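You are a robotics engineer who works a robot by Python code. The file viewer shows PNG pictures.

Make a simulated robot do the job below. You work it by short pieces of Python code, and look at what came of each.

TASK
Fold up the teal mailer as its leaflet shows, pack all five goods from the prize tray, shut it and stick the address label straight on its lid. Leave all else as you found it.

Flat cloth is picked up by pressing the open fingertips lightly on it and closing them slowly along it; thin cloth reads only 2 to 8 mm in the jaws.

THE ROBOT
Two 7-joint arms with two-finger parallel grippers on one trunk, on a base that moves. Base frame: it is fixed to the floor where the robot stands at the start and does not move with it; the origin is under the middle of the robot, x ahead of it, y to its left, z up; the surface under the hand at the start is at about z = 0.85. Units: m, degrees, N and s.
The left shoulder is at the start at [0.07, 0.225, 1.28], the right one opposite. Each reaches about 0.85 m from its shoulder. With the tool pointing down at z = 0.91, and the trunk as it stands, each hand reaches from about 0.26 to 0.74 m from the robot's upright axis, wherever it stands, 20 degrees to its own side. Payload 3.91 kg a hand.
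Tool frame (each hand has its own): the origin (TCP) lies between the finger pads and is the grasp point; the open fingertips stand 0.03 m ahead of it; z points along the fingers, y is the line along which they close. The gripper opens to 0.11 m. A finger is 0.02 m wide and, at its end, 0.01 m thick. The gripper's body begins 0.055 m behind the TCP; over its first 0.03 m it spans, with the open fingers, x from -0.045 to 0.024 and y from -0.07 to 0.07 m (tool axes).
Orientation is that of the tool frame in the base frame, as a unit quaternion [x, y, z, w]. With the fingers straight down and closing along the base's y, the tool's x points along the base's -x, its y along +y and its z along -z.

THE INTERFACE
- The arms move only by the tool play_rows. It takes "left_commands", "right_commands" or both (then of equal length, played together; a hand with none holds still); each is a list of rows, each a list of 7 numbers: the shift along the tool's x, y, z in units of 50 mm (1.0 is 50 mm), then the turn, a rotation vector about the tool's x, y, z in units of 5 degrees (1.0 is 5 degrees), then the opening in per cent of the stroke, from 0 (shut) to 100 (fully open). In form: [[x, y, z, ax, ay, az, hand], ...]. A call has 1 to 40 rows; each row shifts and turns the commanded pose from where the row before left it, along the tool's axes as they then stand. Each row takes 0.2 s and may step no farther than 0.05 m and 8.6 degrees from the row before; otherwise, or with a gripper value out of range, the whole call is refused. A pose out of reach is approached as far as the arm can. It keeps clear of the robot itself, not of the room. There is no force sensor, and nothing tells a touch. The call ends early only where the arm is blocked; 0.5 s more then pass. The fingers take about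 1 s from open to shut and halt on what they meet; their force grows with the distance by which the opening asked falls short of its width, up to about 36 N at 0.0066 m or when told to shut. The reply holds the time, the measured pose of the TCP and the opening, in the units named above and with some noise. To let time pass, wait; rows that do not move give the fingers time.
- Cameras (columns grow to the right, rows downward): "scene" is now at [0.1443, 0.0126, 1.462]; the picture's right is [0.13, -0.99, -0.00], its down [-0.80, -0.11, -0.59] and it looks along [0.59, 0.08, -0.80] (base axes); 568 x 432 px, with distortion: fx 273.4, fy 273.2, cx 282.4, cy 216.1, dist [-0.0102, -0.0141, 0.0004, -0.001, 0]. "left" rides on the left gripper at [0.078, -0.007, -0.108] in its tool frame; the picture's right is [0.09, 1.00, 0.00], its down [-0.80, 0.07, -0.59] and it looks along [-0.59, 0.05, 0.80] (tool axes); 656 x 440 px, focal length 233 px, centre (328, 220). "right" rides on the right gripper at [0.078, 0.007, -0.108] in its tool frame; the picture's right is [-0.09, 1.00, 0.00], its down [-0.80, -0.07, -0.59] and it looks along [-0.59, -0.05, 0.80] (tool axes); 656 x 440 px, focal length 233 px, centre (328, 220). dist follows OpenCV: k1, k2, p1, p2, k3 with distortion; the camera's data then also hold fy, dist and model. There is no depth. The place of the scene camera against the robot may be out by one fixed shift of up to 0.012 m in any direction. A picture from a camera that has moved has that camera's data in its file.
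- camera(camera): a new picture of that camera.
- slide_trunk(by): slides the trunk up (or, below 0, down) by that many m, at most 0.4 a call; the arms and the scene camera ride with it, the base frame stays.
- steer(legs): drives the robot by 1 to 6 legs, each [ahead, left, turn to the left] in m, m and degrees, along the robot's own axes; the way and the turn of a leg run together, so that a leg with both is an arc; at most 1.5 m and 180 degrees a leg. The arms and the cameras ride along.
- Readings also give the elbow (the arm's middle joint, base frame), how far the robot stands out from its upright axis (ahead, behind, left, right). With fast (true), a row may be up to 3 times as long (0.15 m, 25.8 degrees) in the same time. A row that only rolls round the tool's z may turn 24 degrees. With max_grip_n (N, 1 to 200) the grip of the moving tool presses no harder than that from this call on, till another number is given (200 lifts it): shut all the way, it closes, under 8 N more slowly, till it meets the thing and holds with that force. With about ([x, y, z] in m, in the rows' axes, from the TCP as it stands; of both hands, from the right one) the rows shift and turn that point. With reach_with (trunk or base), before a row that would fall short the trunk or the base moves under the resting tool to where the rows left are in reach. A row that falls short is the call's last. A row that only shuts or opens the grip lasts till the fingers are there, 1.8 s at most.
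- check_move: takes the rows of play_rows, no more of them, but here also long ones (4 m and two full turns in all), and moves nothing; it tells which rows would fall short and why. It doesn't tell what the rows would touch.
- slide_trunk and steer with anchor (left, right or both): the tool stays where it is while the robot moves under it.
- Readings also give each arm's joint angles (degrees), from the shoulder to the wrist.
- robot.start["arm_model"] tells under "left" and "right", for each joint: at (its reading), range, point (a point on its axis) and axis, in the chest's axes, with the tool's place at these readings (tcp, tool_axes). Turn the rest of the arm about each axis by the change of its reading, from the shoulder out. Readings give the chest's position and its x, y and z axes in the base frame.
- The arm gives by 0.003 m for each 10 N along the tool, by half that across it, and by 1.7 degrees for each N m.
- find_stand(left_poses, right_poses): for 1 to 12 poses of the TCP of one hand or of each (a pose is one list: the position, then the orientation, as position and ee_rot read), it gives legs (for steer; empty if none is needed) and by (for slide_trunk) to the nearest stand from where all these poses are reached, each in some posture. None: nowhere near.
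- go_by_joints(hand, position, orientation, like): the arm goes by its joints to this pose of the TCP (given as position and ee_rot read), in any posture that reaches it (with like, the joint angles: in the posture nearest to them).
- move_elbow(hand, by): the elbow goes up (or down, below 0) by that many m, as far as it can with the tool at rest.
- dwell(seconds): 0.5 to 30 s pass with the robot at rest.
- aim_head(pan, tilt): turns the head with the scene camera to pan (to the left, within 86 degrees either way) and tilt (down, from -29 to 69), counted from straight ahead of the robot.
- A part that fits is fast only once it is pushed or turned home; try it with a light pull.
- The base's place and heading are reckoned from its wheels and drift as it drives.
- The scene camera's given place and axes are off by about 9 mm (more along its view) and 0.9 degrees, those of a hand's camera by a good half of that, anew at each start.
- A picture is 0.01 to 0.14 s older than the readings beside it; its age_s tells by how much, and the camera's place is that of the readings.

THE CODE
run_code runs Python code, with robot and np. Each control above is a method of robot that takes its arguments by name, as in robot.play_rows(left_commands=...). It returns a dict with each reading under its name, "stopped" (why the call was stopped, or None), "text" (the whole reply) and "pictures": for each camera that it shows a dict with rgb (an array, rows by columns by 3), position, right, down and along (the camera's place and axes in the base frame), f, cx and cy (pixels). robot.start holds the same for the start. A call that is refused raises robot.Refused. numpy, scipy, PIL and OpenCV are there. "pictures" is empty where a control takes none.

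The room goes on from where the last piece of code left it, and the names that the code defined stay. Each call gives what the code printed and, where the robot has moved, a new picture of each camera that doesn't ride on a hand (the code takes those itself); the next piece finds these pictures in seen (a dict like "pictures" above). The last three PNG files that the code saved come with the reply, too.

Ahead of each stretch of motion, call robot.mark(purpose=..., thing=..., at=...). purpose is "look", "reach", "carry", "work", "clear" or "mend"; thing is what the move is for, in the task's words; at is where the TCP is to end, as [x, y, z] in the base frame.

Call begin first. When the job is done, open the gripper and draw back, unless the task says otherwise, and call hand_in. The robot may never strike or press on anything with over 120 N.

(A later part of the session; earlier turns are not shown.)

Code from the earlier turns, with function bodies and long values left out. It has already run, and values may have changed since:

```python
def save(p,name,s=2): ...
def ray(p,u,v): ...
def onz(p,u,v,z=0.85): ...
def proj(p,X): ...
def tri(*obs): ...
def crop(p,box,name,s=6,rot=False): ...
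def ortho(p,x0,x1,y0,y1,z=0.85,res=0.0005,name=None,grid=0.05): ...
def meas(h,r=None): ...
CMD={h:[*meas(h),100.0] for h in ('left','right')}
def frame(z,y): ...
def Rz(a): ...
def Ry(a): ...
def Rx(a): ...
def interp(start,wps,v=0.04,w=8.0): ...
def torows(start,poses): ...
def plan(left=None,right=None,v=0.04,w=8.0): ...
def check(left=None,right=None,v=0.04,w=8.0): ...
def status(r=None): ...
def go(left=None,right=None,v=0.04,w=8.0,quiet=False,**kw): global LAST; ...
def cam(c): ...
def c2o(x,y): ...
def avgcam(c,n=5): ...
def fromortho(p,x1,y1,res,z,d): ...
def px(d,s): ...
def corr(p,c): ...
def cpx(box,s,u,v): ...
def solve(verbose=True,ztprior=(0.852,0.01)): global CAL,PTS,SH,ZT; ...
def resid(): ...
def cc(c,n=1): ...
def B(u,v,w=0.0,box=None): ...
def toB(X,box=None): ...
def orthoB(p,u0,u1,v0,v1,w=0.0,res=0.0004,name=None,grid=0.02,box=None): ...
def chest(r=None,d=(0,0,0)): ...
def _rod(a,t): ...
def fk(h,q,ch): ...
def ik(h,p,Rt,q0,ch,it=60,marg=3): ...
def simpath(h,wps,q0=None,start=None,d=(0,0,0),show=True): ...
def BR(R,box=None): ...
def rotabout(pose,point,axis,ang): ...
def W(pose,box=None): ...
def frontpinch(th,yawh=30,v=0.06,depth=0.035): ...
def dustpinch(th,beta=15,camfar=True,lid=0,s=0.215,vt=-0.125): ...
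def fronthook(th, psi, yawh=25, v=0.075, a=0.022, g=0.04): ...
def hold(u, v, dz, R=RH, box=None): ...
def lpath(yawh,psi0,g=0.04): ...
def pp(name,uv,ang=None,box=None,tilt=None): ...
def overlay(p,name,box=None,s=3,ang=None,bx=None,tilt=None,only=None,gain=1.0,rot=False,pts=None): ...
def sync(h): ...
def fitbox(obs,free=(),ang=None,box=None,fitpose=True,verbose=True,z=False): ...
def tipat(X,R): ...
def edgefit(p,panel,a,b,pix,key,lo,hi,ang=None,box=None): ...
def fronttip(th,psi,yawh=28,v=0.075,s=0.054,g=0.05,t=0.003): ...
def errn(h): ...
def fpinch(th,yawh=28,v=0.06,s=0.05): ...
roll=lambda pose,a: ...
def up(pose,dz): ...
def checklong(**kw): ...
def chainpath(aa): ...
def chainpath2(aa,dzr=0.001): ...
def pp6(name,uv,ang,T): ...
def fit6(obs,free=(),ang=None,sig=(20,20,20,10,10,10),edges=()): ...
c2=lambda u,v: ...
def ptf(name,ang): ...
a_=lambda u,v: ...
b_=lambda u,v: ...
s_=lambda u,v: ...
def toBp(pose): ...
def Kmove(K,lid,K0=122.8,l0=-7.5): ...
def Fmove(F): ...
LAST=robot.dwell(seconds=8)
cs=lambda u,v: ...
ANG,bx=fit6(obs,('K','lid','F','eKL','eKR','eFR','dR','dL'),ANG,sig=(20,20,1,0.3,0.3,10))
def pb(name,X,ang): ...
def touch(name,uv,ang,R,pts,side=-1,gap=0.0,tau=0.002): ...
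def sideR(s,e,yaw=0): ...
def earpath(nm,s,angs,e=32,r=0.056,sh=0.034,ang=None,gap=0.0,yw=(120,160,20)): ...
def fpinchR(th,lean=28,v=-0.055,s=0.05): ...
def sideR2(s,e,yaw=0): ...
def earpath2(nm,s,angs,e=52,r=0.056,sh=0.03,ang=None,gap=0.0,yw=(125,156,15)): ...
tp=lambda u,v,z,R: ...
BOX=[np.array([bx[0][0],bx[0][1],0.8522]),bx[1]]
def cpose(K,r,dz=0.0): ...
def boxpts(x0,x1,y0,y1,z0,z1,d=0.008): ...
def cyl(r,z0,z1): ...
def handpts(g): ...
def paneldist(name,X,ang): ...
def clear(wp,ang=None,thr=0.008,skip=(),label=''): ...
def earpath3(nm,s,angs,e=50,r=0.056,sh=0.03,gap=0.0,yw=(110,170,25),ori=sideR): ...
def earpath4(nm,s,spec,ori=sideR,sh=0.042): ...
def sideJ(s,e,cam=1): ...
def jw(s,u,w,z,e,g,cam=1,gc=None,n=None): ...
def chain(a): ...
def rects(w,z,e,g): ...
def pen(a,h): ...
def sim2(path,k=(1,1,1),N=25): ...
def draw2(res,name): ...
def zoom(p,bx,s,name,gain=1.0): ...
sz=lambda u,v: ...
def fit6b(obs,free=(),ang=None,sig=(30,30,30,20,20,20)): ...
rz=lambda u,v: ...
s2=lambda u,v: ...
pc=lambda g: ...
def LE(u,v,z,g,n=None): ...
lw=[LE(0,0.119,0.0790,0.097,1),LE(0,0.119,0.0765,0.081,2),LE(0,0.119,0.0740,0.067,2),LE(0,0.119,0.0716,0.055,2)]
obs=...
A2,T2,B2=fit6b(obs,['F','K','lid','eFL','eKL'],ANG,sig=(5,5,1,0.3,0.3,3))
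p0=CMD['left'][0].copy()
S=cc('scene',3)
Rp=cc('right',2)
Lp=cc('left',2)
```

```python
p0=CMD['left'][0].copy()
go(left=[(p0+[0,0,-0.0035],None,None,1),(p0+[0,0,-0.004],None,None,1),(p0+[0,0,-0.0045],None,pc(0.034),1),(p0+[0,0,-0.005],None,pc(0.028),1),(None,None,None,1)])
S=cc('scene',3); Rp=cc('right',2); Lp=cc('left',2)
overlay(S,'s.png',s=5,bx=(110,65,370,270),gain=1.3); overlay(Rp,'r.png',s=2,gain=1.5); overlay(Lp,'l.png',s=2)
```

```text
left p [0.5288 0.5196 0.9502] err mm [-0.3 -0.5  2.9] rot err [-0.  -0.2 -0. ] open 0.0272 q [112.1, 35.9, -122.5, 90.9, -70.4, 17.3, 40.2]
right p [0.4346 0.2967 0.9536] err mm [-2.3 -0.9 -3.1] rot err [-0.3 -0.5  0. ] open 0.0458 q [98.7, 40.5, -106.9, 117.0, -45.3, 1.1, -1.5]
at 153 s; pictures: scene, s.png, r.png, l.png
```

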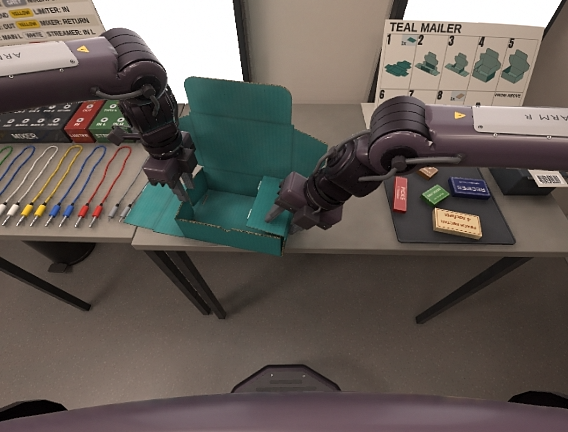

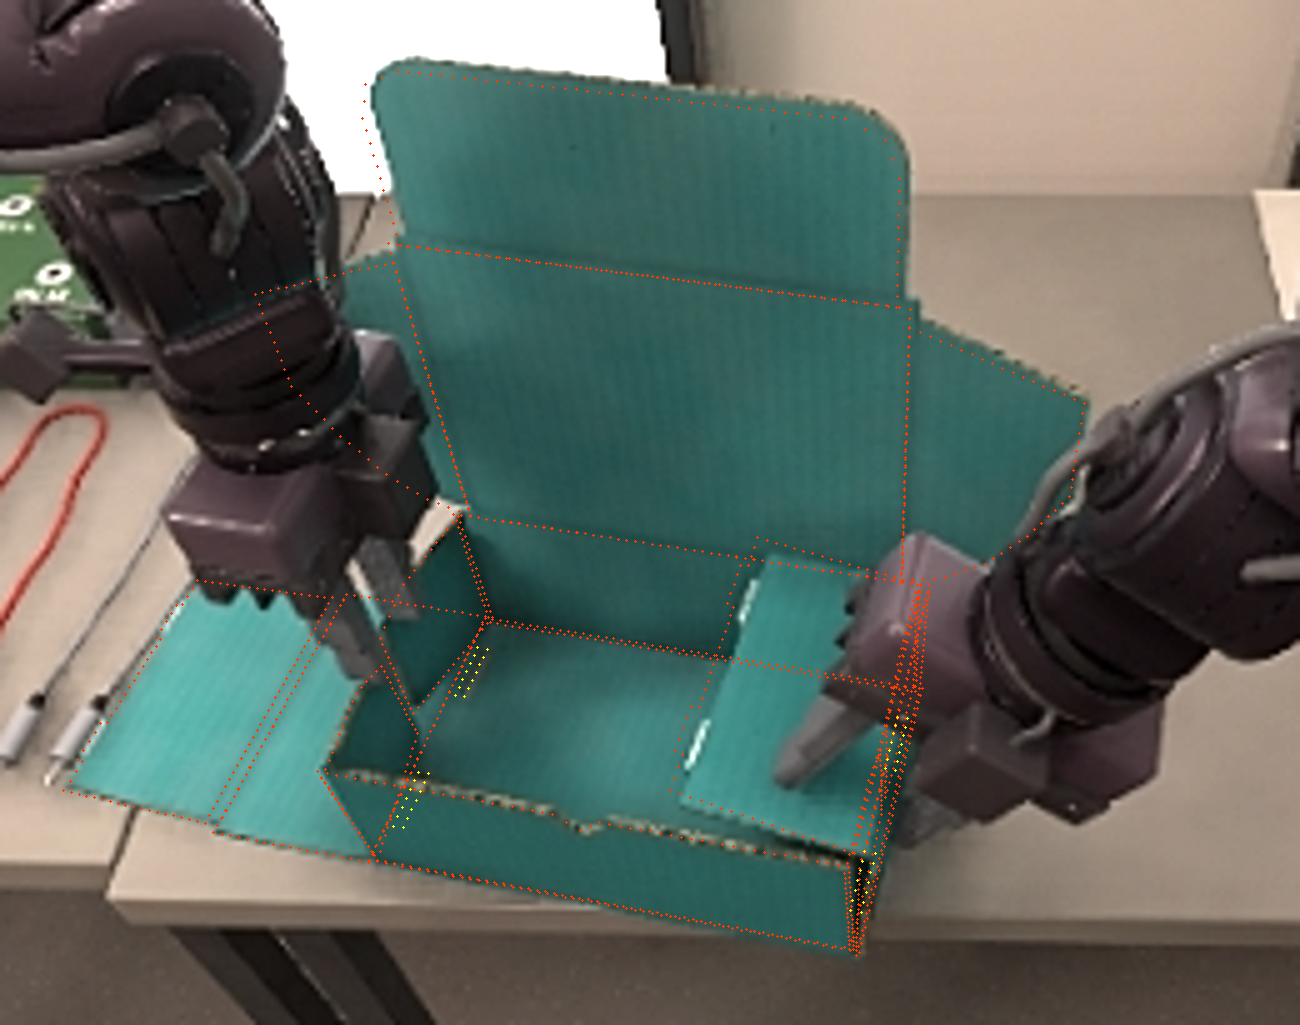

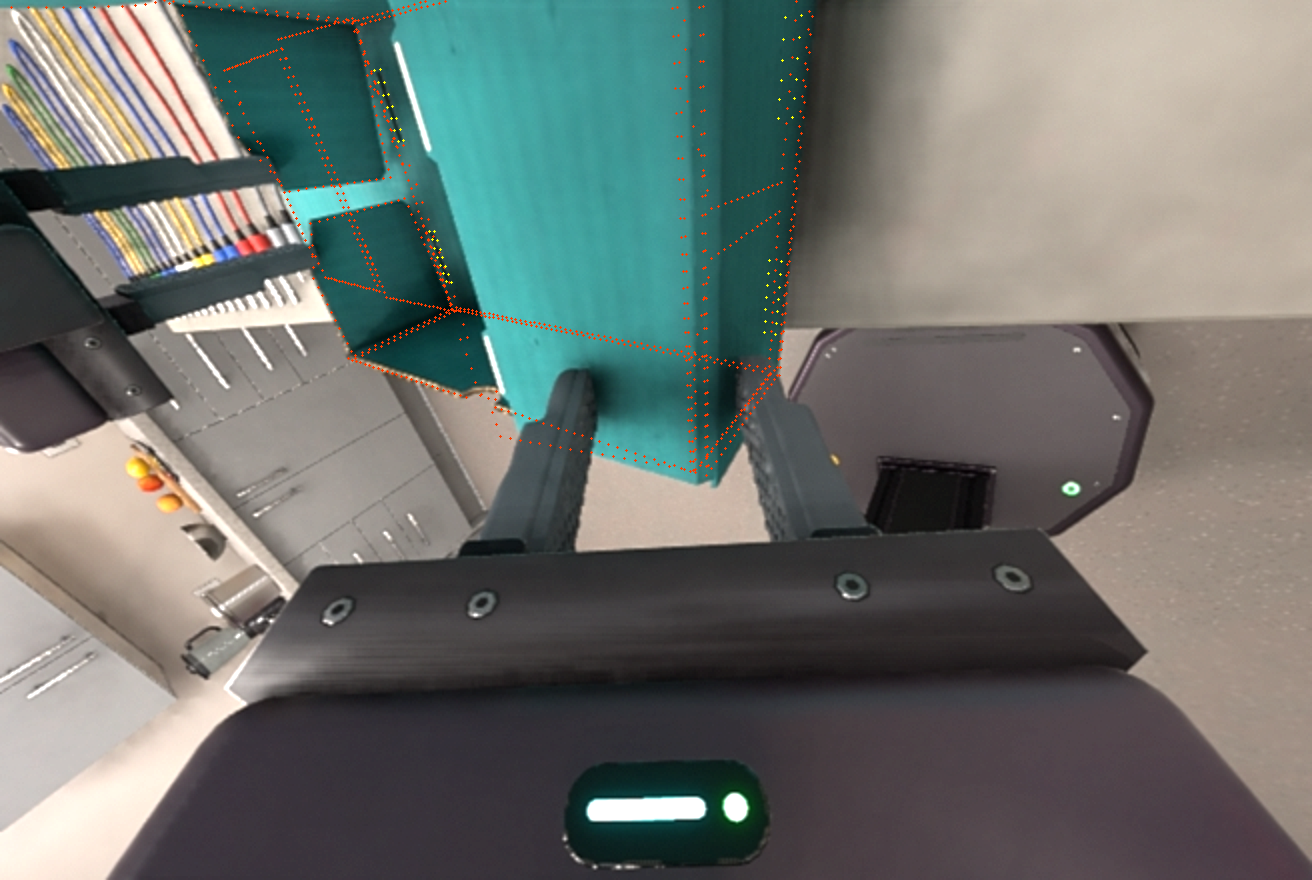

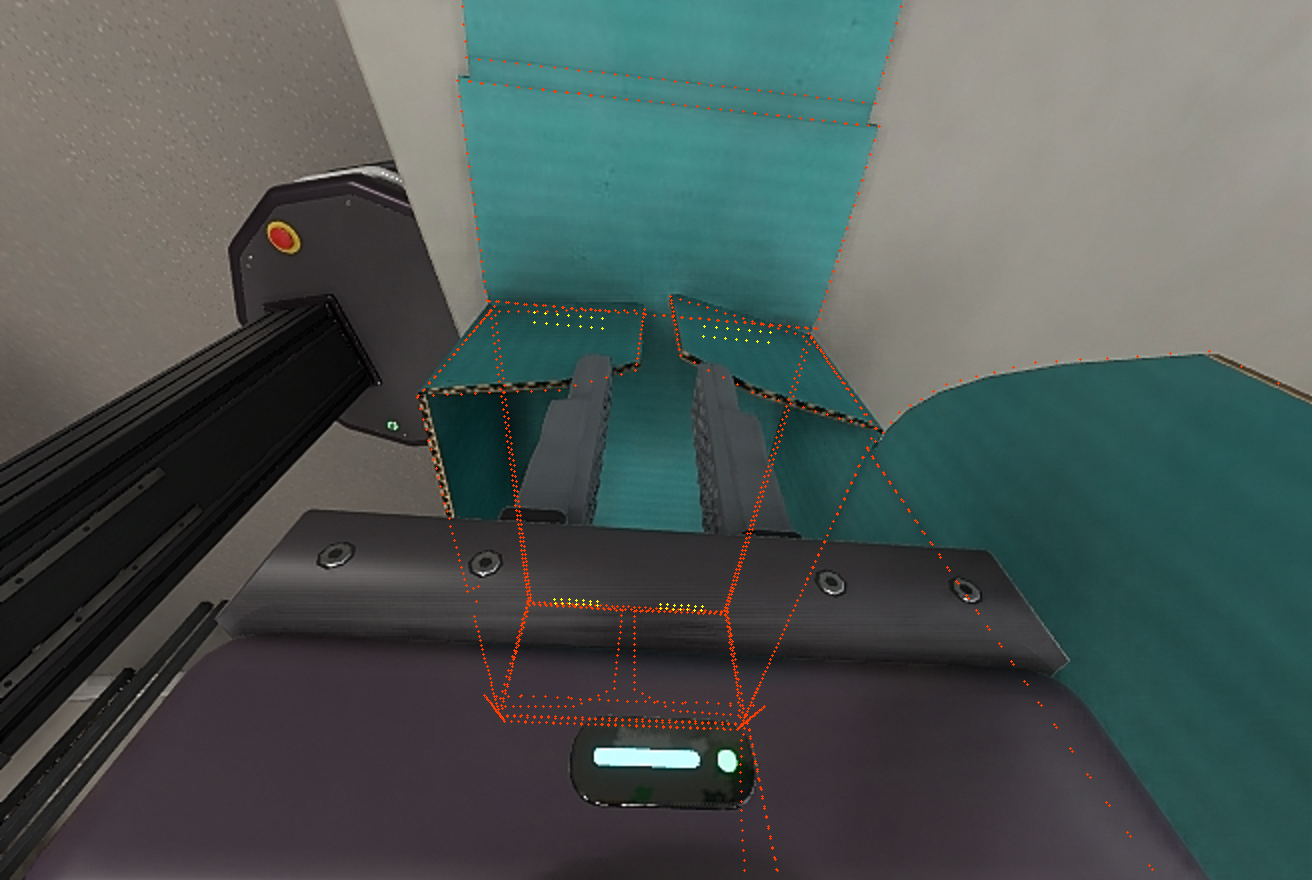

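```python
Rp=cc('right',6); S=cc('scene',6)
zoom(Rp,(230,130,430,260),6,'r2.png',1.7); zoom(S,(265,205,305,262),16,'s2.png',2.0)
for sg in (-1,1):
    p,R=meas('right'); print(sg,np.round(toB(p+R.apply([0,sg*0.0229,0.0305])),4))
```

```text
-1 [-0.0443 -0.0849  0.0878]
1 [-0.0439 -0.1239  0.0636]
at 153 s; pictures: r2.png, s2.png
```

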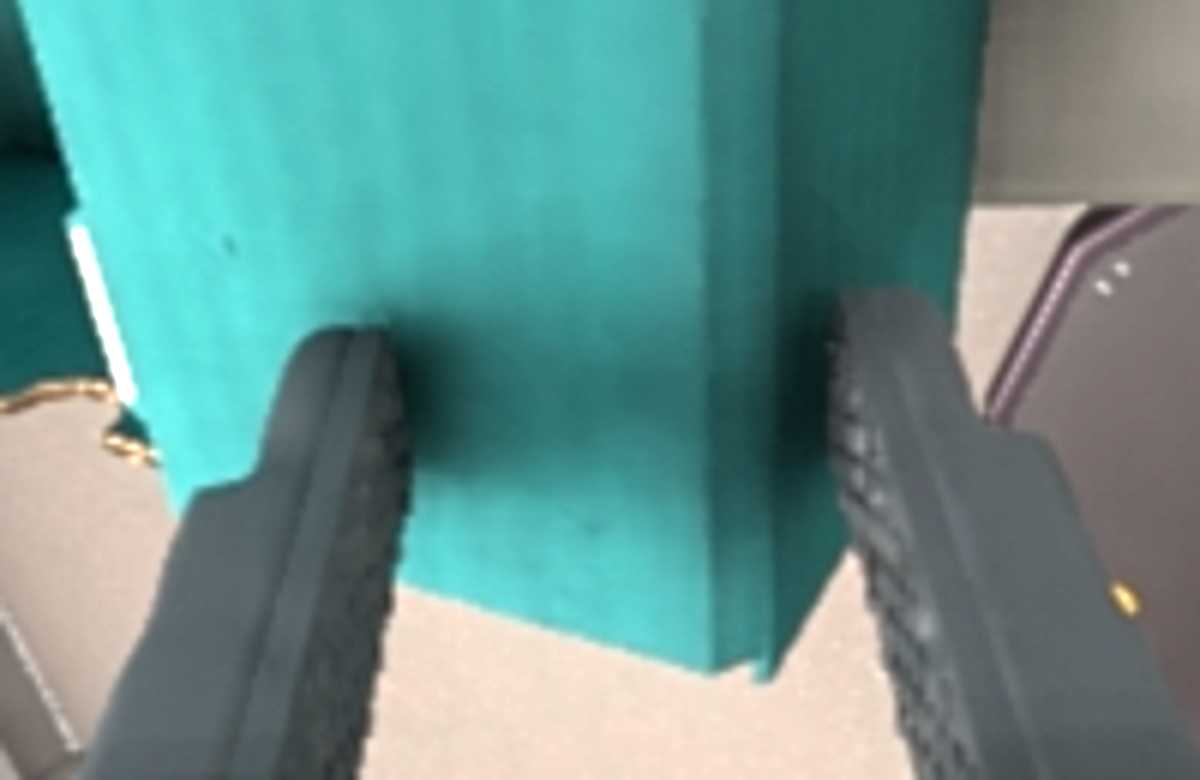

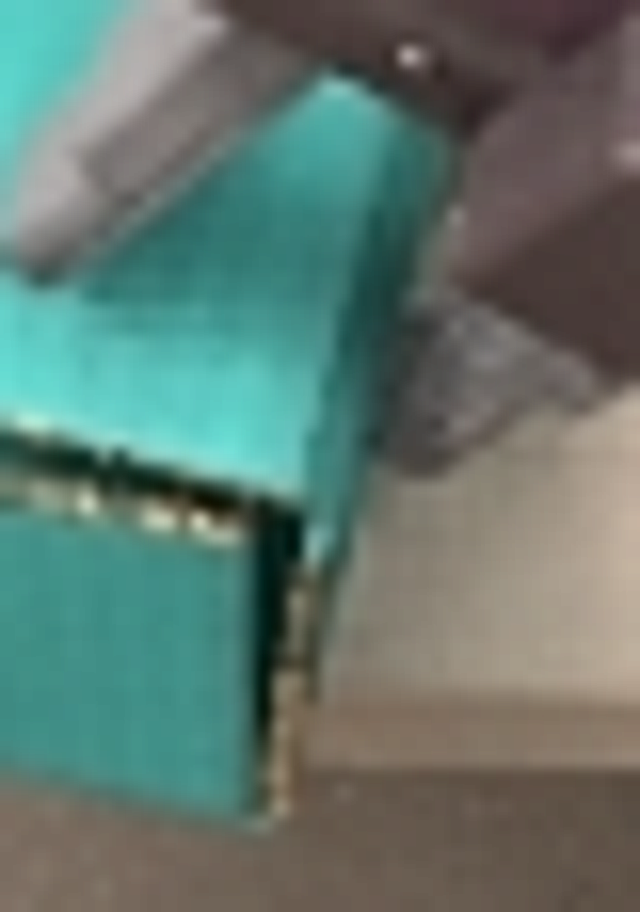

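```python
sync('right'); U0=-0.043
steps=[[(0.1185,0.059,62,0.046,0.046),(0.1185,0.054,67.5,0.044,0.0425)],[(0.118,0.049,73,0.0395,0.038),(0.118,0.045,76,0.036,0.035)]]
robot.mark(purpose='work',thing='right inner panel of the teal mailer',at=list(jw(-1,U0,*steps[-1][-1][:4])[0]))
for st in steps:
    ok=go(right=[jw(-1,U0,*h[:4],gc=h[4],n=n_) for h,n_ in zip(st,(2,1))],quiet=True); e=errn('right'); print(e,LAST['right_opening'])
    if not ok or e[2]>6: break
status()
S=cc('scene',3); Rp=cc('right',2); Lp=cc('left',2)
A=dict(ANG); A.update(oR=89.5,sR=67,iR=67)
overlay(S,'s.png',s=5,ang=A,bx=(110,65,370,270),gain=1.3); overlay(Rp,'r.png',s=2,ang=A,gain=1.5); overlay(Lp,'l.png',s=2,ang=A)
```

```text
[ 2.1  1.2 -0.2] 0.0432
[1.6 0.4 0.8] 0.0336
left p [0.5286 0.5198 0.9506] err mm [-0.5 -0.3  3.3] rot err [-0.2 -0.1 -0. ] open 0.0271 q [112.0, 35.9, -122.5, 90.8, -70.3, 17.2, 40.2]
right p [0.4402 0.3091 0.9317] err mm [1.6 0.4 0.8] rot err [ 0.2  0.4 -0.1] open 0.0336 q [101.9, 22.7, -108.6, 105.6, -59.6, 5.7, 6.6]
at 157 s; pictures: scene, s.png, r.png, l.png
```

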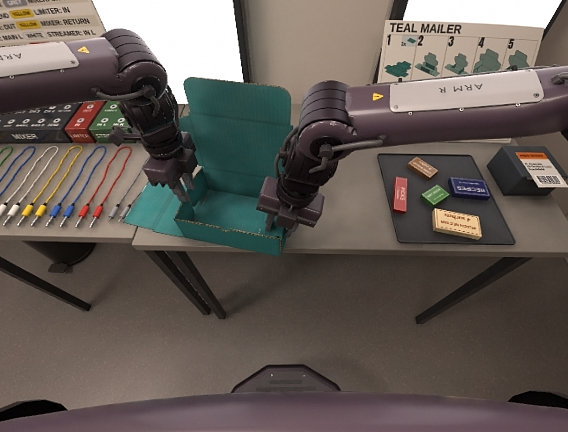

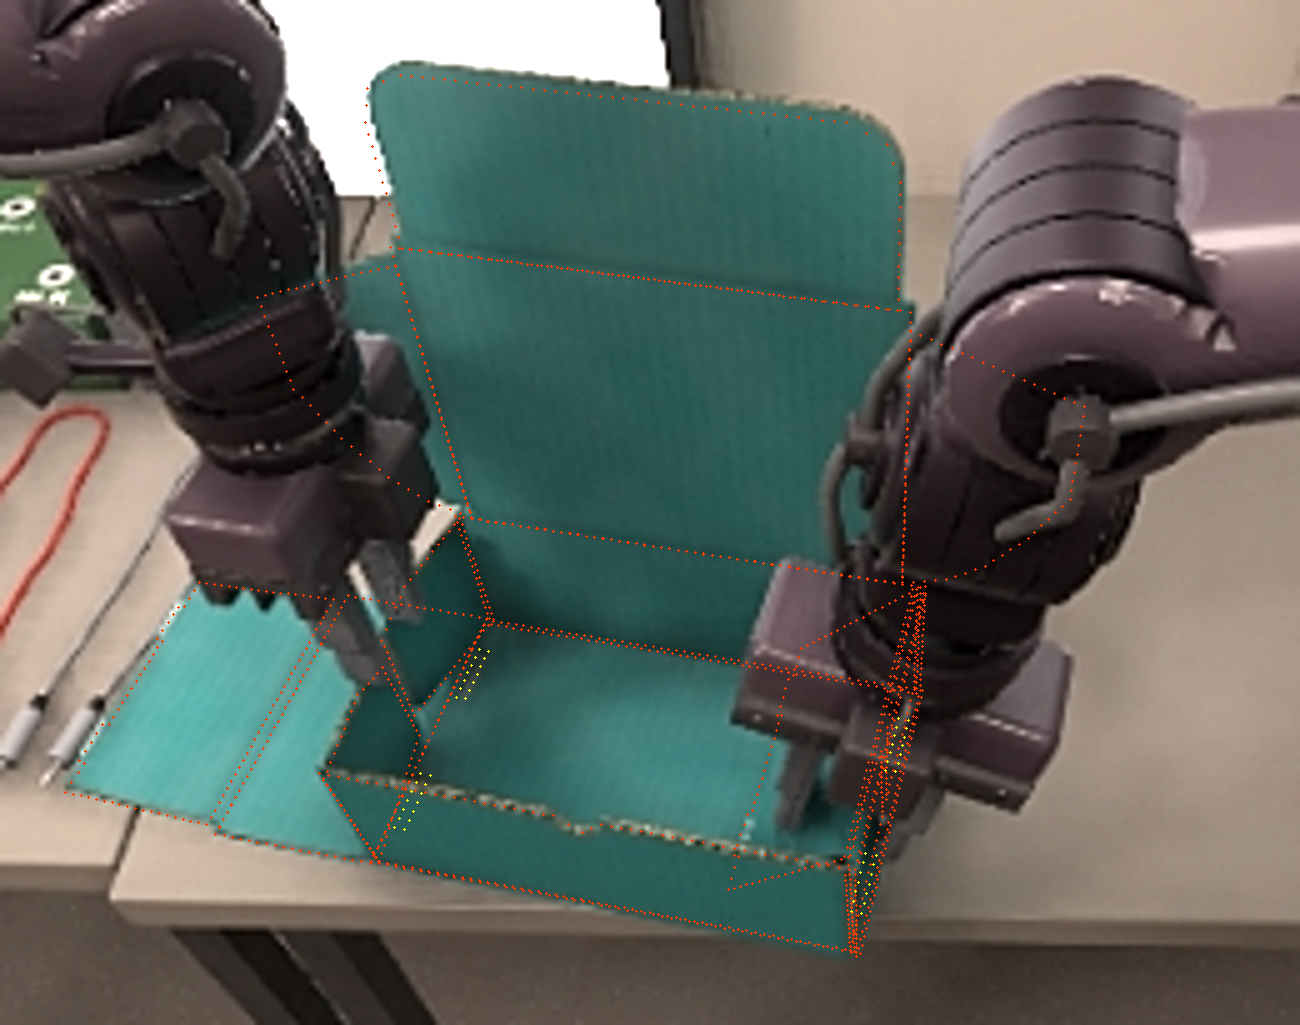

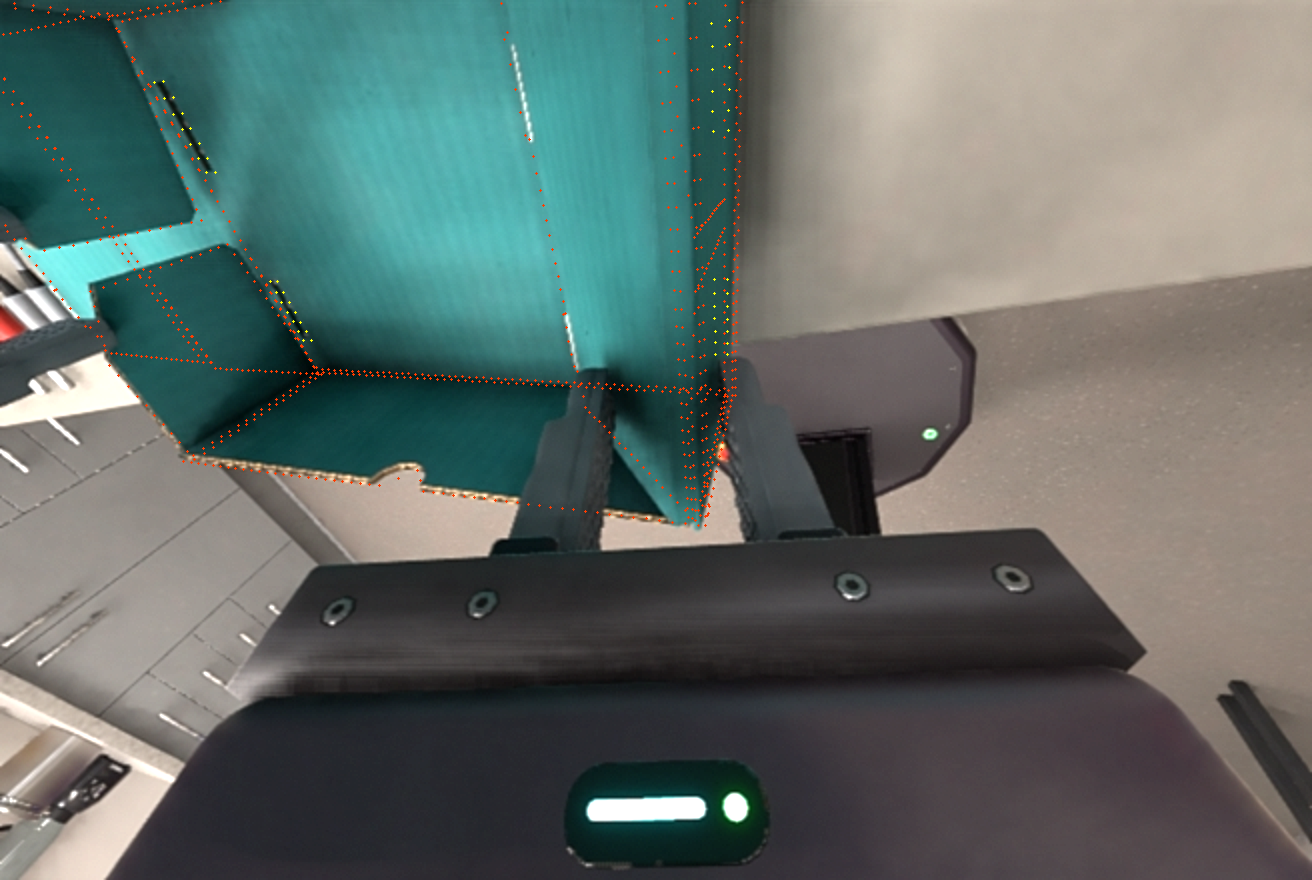

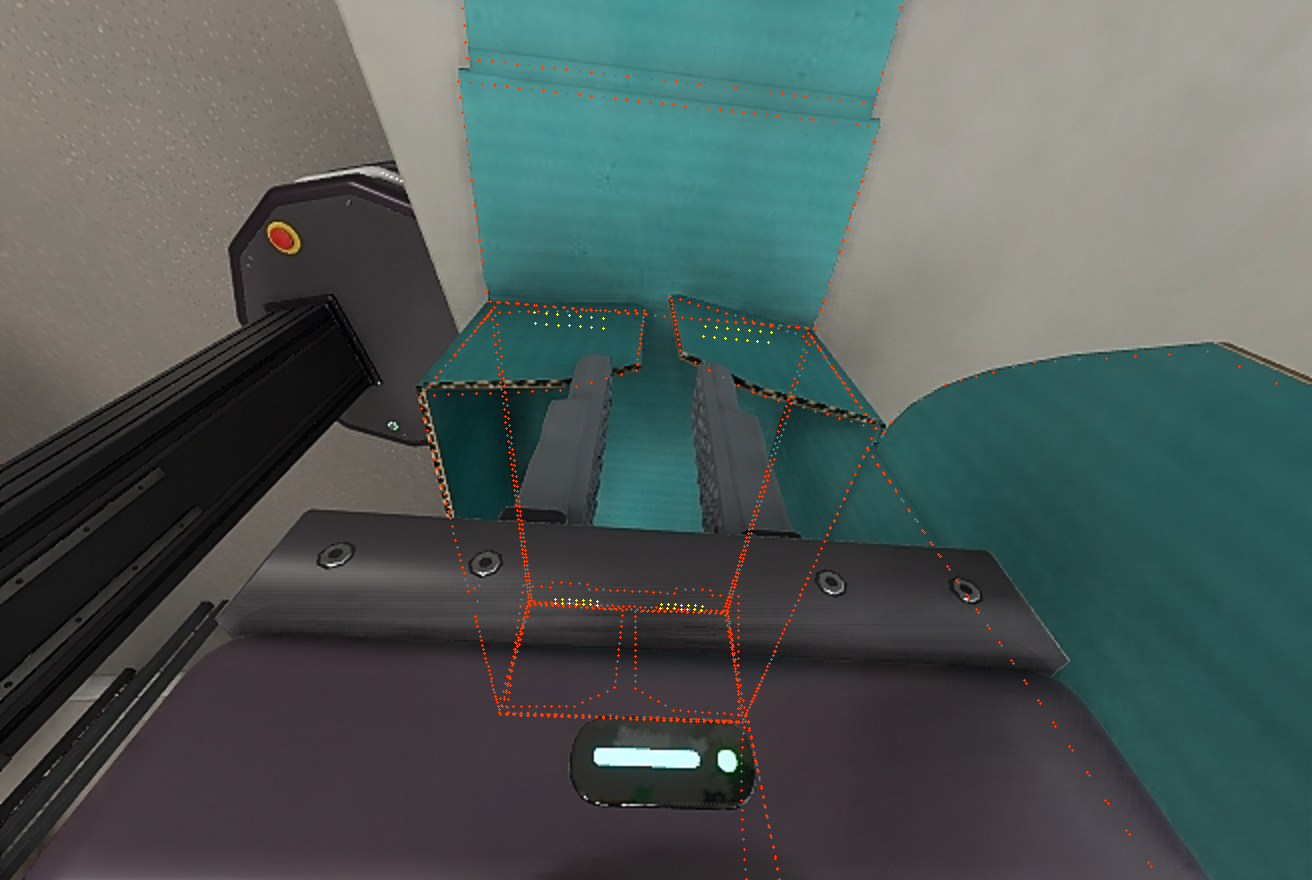

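```python
BOX[0]=B(0,0.0015,0); sync('right')
wps=[jw(-1,U0,0.118,0.036,84,0.025,gc=0.023,n=2),jw(-1,U0,0.1185,0.027,90,0.012,gc=0.014,n=2)]
robot.mark(purpose='work',thing='right inner panel of the teal mailer (press tabs into slots)',at=list(wps[-1][0]))
ok=go(right=wps+[(None,None,0,1)],max_grip_n=30)
S=cc('scene',3); Rp=cc('right',4); Lp=cc('left',2)
A=dict(ANG); A.update(oR=90,sR=90,iR=90)
overlay(S,'s.png',s=5,ang=A,bx=(110,65,370,270),gain=1.3); overlay(Rp,'r.png',s=2,ang=A,gain=1.5,only=['base','F','sR']); zoom(Rp,(260,0,420,280),4,'r2.png',1.7)
```

```text
left p [0.5288 0.52   0.9505] err mm [-0.3 -0.1  3.2] rot err [-0.  -0.2 -0. ] open 0.0271 q [112.0, 36.0, -122.6, 90.9, -70.3, 17.1, 40.1]
right p [0.4386 0.306  0.9077] err mm [ 0.7  0.3 -1.8] rot err [-0.4 -0.1 -0.2] open 0.008 q [102.1, 9.9, -111.8, 95.9, -69.5, 9.6, 8.5]
at 159 s; pictures: scene, s.png, r.png, r2.png
```

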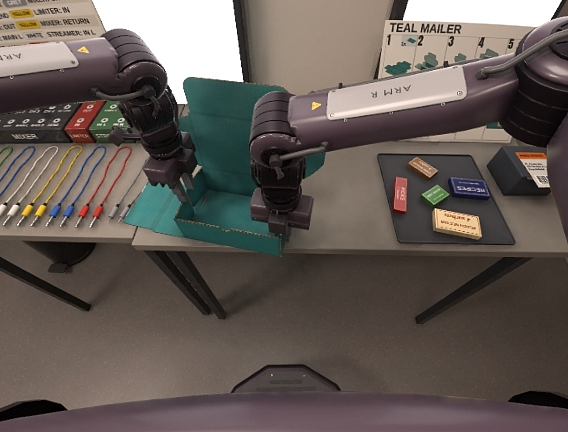

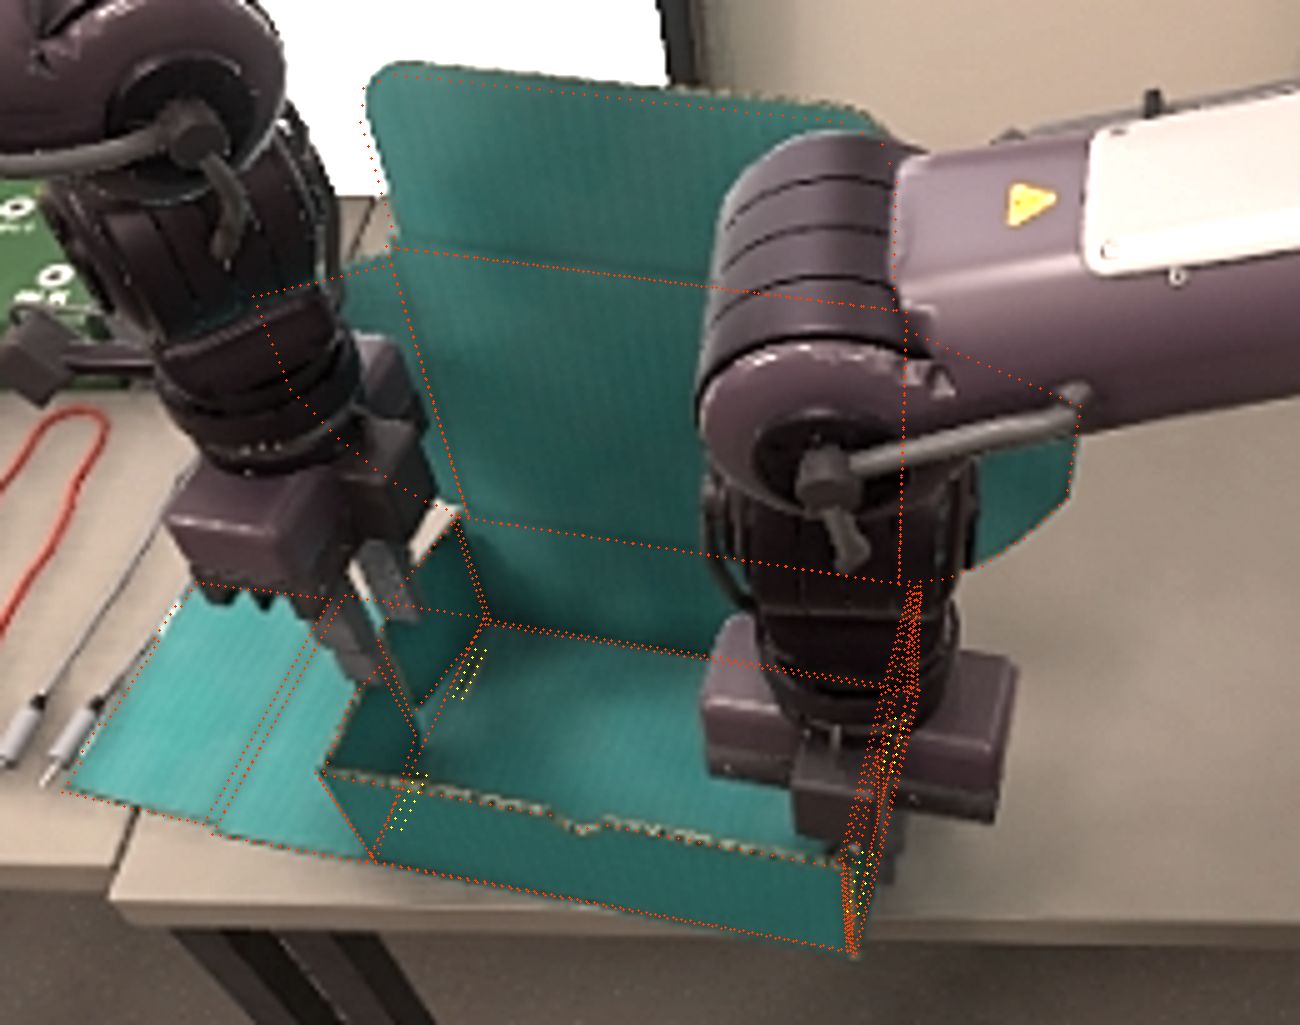

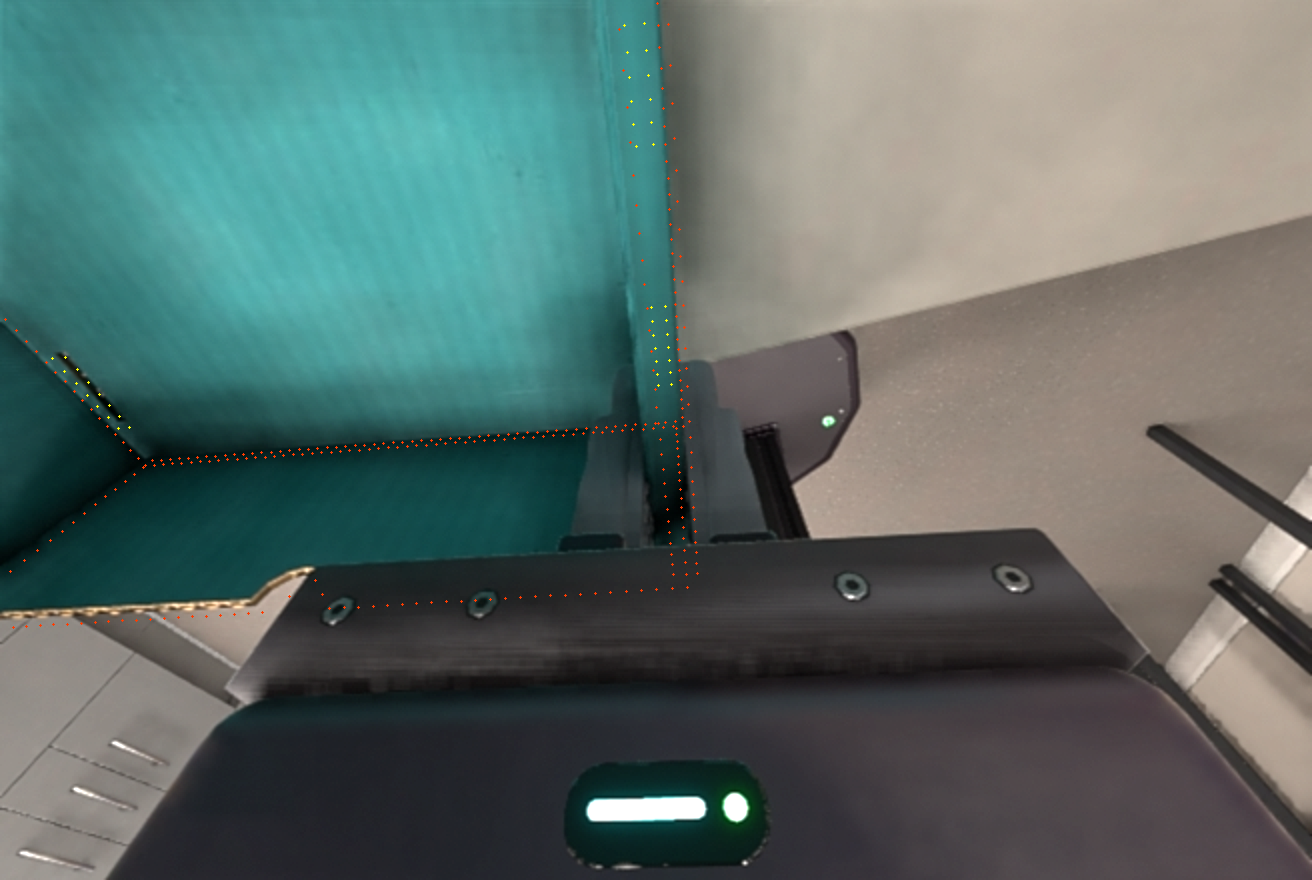

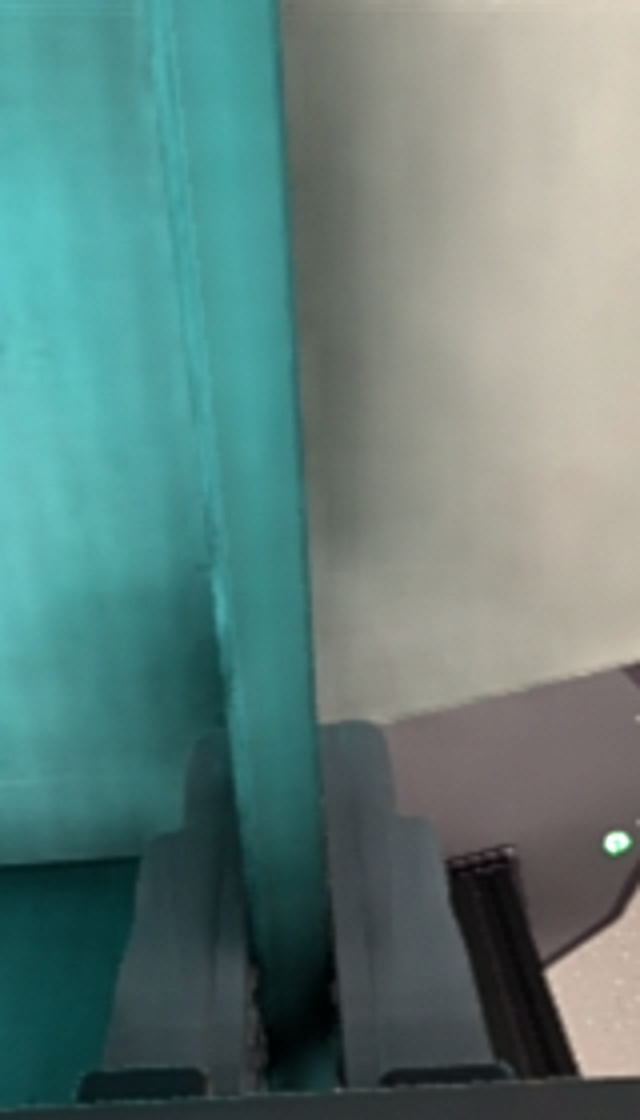

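```python
ANG.update(oR=90,sR=90,iR=90,eFR=90,eKR=90,F=88.5,K=87.5)
pl,Rl=meas('left'); print(toB(pl))
lw=[LE(0,0.124,0.080,0.034,1),LE(0,0.147,0.072,0.045,1),LE(0,0.149,0.035,0.05,2),LE(0,0.124,0.027,0.05,1),LE(0,0.104,0.027,0.060,1),LE(0,0.088,0.027,0.082,2),LE(0,0.075,0.027,0.102,2),LE(0,0.074,0.027,0.102,1)]
# keep the offset that the reading shows
off=CMD['left'][0]-pl; off[2]=-0.002
lw=[(w[0]+off,)+w[1:] for w in lw]
A=dict(ANG); A.update(eFL=168,eKL=168); clear(lw[-1],A,thr=0.012)
robot.mark(purpose='work',thing='left ears of the teal mailer',at=list(lw[-1][0]))
go(left=lw)
S=cc('scene',3); Lp=cc('left',2); Rp=cc('right',2)
overlay(S,'s.png',s=5,ang=A,bx=(110,65,370,270),gain=1.3); overlay(Lp,'l.png',s=2,ang=A,gain=1.3,only=['F','K','eFL','eKL','base'])
```

```text
[-0.0015  0.1166  0.0985]
 [0.    0.074 0.027] ['tips-eFL 3', 'tips-eKL 3', 'shanks-F 5', 'shanks-K 6', 'shanks-lid 7', 'shanks-eFL 0', 'shanks-eKL 0']
left p [0.5231 0.4774 0.9068] err mm [ 1.9 -0.8 -2.2] rot err [ 0.   0.3 -0. ] open 0.1017 q [106.8, 30.5, -122.6, 90.8, -66.0, 14.1, 46.5]
right p [0.4391 0.3065 0.9073] err mm [ 1.2  0.8 -2.2] rot err [-0.4 -0.1 -0.5] open 0.008 q [102.8, 9.7, -112.6, 96.3, -68.7, 10.1, 9.2]
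at 162 s; pictures: scene, s.png, l.png
```

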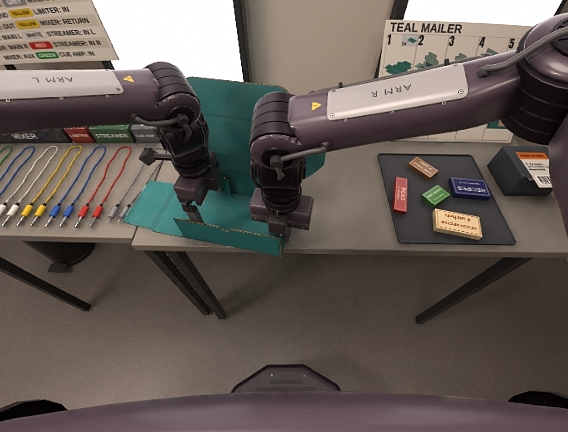

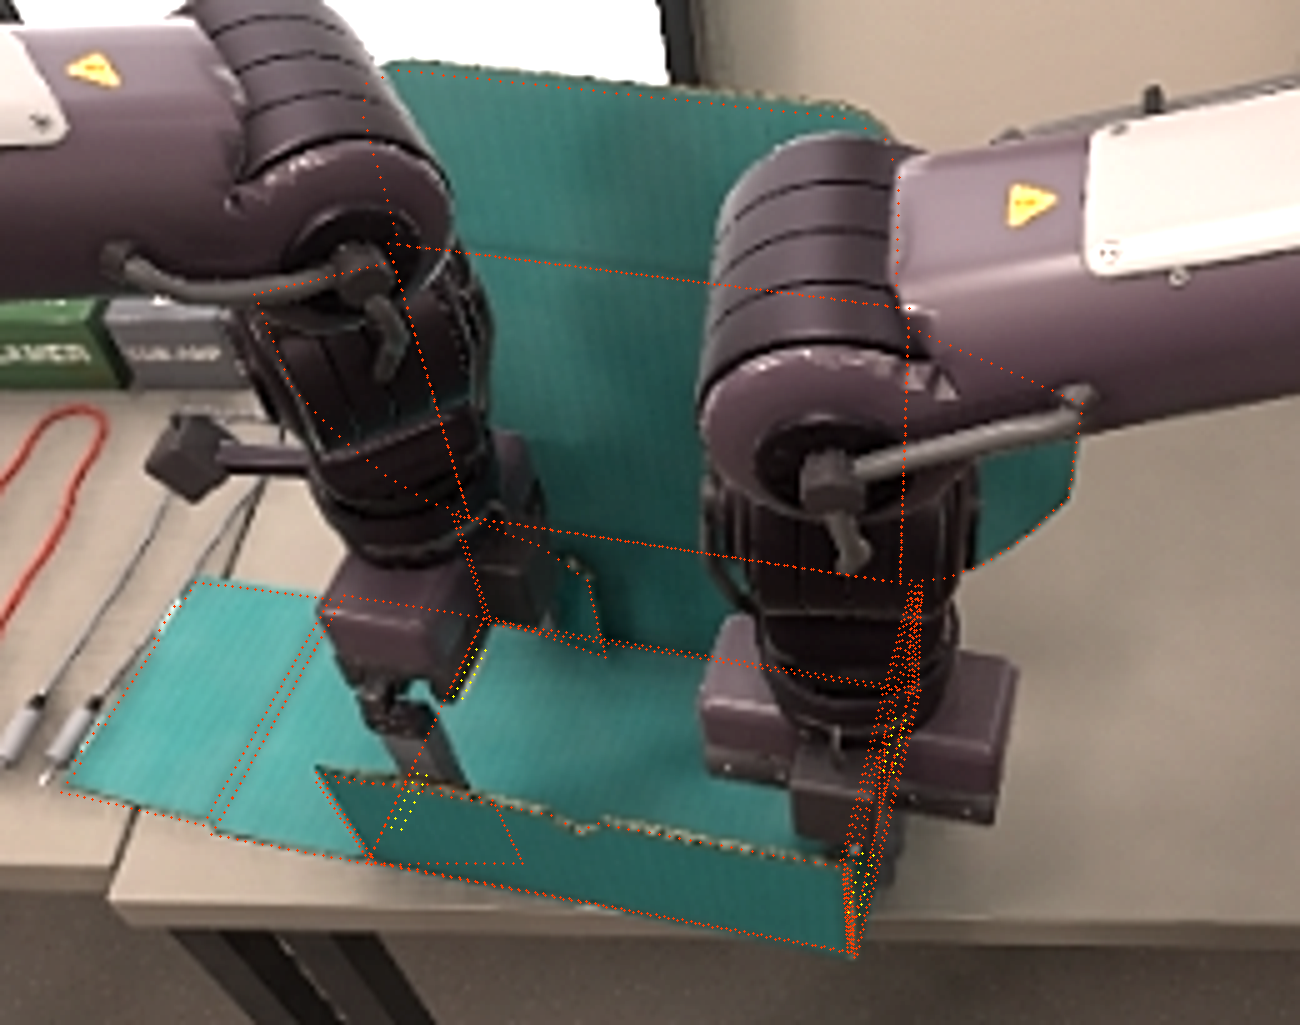

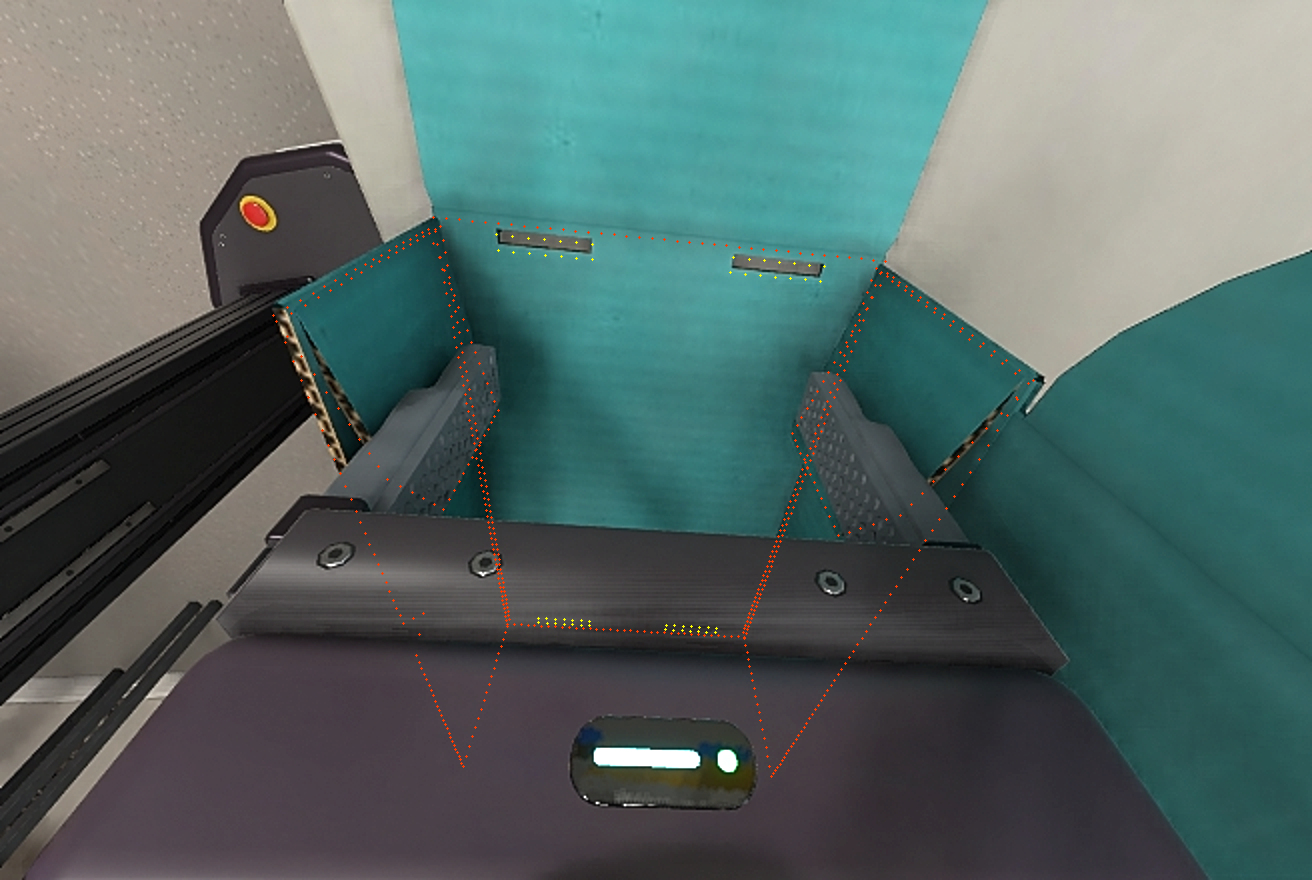

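```python
obs=[(Lp,'base',(-0.0545,0.112),c2(499,229)),(Lp,'base',(-0.0235,0.112),c2(592,238)),(Lp,'base',(0.0235,0.112),c2(734,254)),(Lp,'base',(0.0545,0.112),c2(824,263)),(Lp,'F',(-0.152,0.1125,-0.0014),c2(282,309)),(Lp,'K',(0.151,0.1125,-0.0014),c2(1041,379))]
edges=[(Lp,'eFL',(-0.149,0.1125,-0.0014),(-0.146,0.158,-0.0014),c2(364,440)),(Lp,'eKL',(0.149,0.1125,-0.0014),(0.146,0.158,-0.0014),c2(934,481)),(Lp,'F',(-0.152,0.1125,-0.0014),(-0.152,0.01,-0.0014),c2(341,466))]
A=dict(ANG); A.update(eFL=168,eKL=168)
A2,B2=fit6(obs,['F','K','eFL','eKL'],A,sig=(5,5,1,0.3,0.3,3),edges=edges)
# grip of the box in the right hand
pr,Rr=meas('right'); print(toB(pr),(Rz(-BOX[1])*Rr).as_matrix().round(3))
NB=[np.array([0.527,0.275,0.852]),-2.0]
def carry(box,tilt=0,base=None):
    b=base or BOX; loc=(Rz(-b[1]).apply(CMD['right'][0]-b[0]),Rz(-b[1])*CMD['right'][1])
    loc=rotabout(loc,np.array([0,-0.117,-0.0028]),[1,0,0],tilt); return (*W(loc,box),0)
mid=[BOX[0]*0.7+NB[0]*0.3,BOX[1]*0.7+NB[1]*0.3]
rw=[carry(mid,0),carry(NB,10)]
simpath('right',rw)
OB=[BOX[0].copy(),BOX[1]]; BOX[0]=NB[0].copy(); BOX[1]=NB[1]
UL=-0.043
PL=[(0.30,0.05,30,0),(0.228,0.026,25,0),(0.205,0.05,22,0),(0.178,0.056,20,0.04),(0.148,0.057,22,0.058),(0.131,0.058,28,0.066),(0.121,0.058,40,0.062),(0.1185,0.054,62,0.05),(0.118,0.045,76,0.036),(0.118,0.027,90,0.012)]
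wl=[jw(1,UL,*h) for h in PL]
simpath('left',[(CMD['left'][0]+[0,0,0.09],CMD['left'][1],0)]+wl)
for w_,h in zip(wl,PL): clear(w_,dict(ANG,oL=90,eFL=90,eKL=90),thr=0.015,skip=('oL','sL','iL'),label=str(h))
BOX[0]=OB[0]; BOX[1]=OB[1]
```

```text
c [0.504  0.4072 0.8514] roll,pitch [-0.2  0. ] yaw -13.3 {'F': 90.2, 'K': 86.3, 'eFL': 174.3, 'eKL': 170.1} res [-1.0, -0.3, 0.4, 0.3, 0.1, -0.1, 0.3, 0.3, -0.5, 0.2, -0.0, 0.0, 0.0, -0.0, 0.8]
[-0.0421 -0.1114  0.0553] [[ 1.    -0.009  0.003]
 [-0.009 -1.    -0.006]
 [ 0.003  0.006 -1.   ]]
right [0.45  0.263 0.909] q [ 104.   16. -115.   98.  -67.   11.    0.] err 0.0mm 0.0deg elbow [0.36 0.01 1.28] wrist [0.45 0.26 1.1 ]
right [0.48  0.154 0.909] q [ 107.   39. -121.  102.  -58.   13.  -25.] err 0.0mm 0.0deg elbow [ 0.31 -0.1   1.28] wrist [0.48 0.12 1.1 ]
left [0.521 0.478 0.999] q [ 116.   31. -119.   92.  -74.   22.   45.] err 0.0mm 0.0deg elbow [0.31 0.67 1.32] wrist [0.52 0.48 1.19]
left [0.495 0.603 0.917] q [  99.   63. -133.   78.  -24.   66.  -52.] err 0.0mm 0.0deg elbow [0.22 0.79 1.22] wrist [0.5  0.77 1.01]
left [0.493 0.532 0.891] q [  86.   61. -123.   82.  -14.   60.  -45.] err 0.0mm 0.0deg elbow [0.23 0.78 1.19] wrist [0.5  0.7  0.97]
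left [0.492 0.51  0.913] q [  86.   62. -119.   85.  -13.   60.  -42.] err 0.0mm 0.0deg elbow [0.22 0.78 1.19] wrist [0.5  0.69 0.98]
left [0.491 0.476 0.937] q [  86.   62. -116.   90.  -12.   56.  -38.] err 0.0mm 0.0deg elbow [0.22 0.78 1.19] wrist [0.5  0.65 1.  ]
left [0.49  0.442 0.947] q [  88.   60. -115.   94.  -14.   50.  -36.] err 0.0mm 0.0deg elbow [0.23 0.78 1.2 ] wrist [0.5  0.62 1.02]
left [0.489 0.419 0.953] q [  92.   58. -116.   98.  -19.   43.  -34.] err 0.0mm 0.0deg elbow [0.24 0.77 1.21] wrist [0.49 0.59 1.04]
left [0.488 0.401 0.953] q [  99.   53. -118.  101.  -28.   34.  -32.] err 0.0mm 0.0deg elbow [0.26 0.76 1.23] wrist [0.49 0.55 1.08]
left [0.488 0.387 0.945] q [ 107.   41. -120.  102.  -44.   23.  -25.] err 0.0mm 0.0deg elbow [0.3  0.71 1.28] wrist [0.49 0.48 1.11]
left [0.488 0.384 0.931] q [ 110.   30. -122.   99.  -53.   19.  -21.] err 0.0mm 0.0deg elbow [0.33 0.66 1.29] wrist [0.49 0.43 1.12]
left [0.488 0.388 0.91 ] q [ 110.   18. -125.   94.  -60.   16.  -17.] err 0.0mm 0.0deg elbow [0.35 0.61 1.3 ] wrist [0.49 0.39 1.1 ]
(0.3, 0.05, 30, 0) [-0.043  0.3    0.05 ] []
(0.228, 0.026, 25, 0) [-0.043  0.228  0.026] ['body-table 12']
(0.205, 0.05, 22, 0) [-0.043  0.205  0.05 ] []
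(0.178, 0.056, 20, 0.04) [-0.043  0.172  0.075] []
(0.148, 0.057, 22, 0.058) [-0.043  0.138  0.084] []
(0.131, 0.058, 28, 0.066) [-0.043  0.116  0.087] []
(0.121, 0.058, 40, 0.062) [-0.043  0.101  0.082] ['tips-eFL 7']
(0.1185, 0.054, 62, 0.05) [-0.043  0.097  0.066] ['tips-eFL 5']
(0.118, 0.045, 76, 0.036) [-0.043  0.101  0.05 ] ['tips-eFL 4', 'shanks-eFL 10']
(0.118, 0.027, 90, 0.012) [-0.043  0.112  0.027] ['tips-eFL 4', 'shanks-eFL 4']
at 162 s; pictures: none, as the robot has not moved
```

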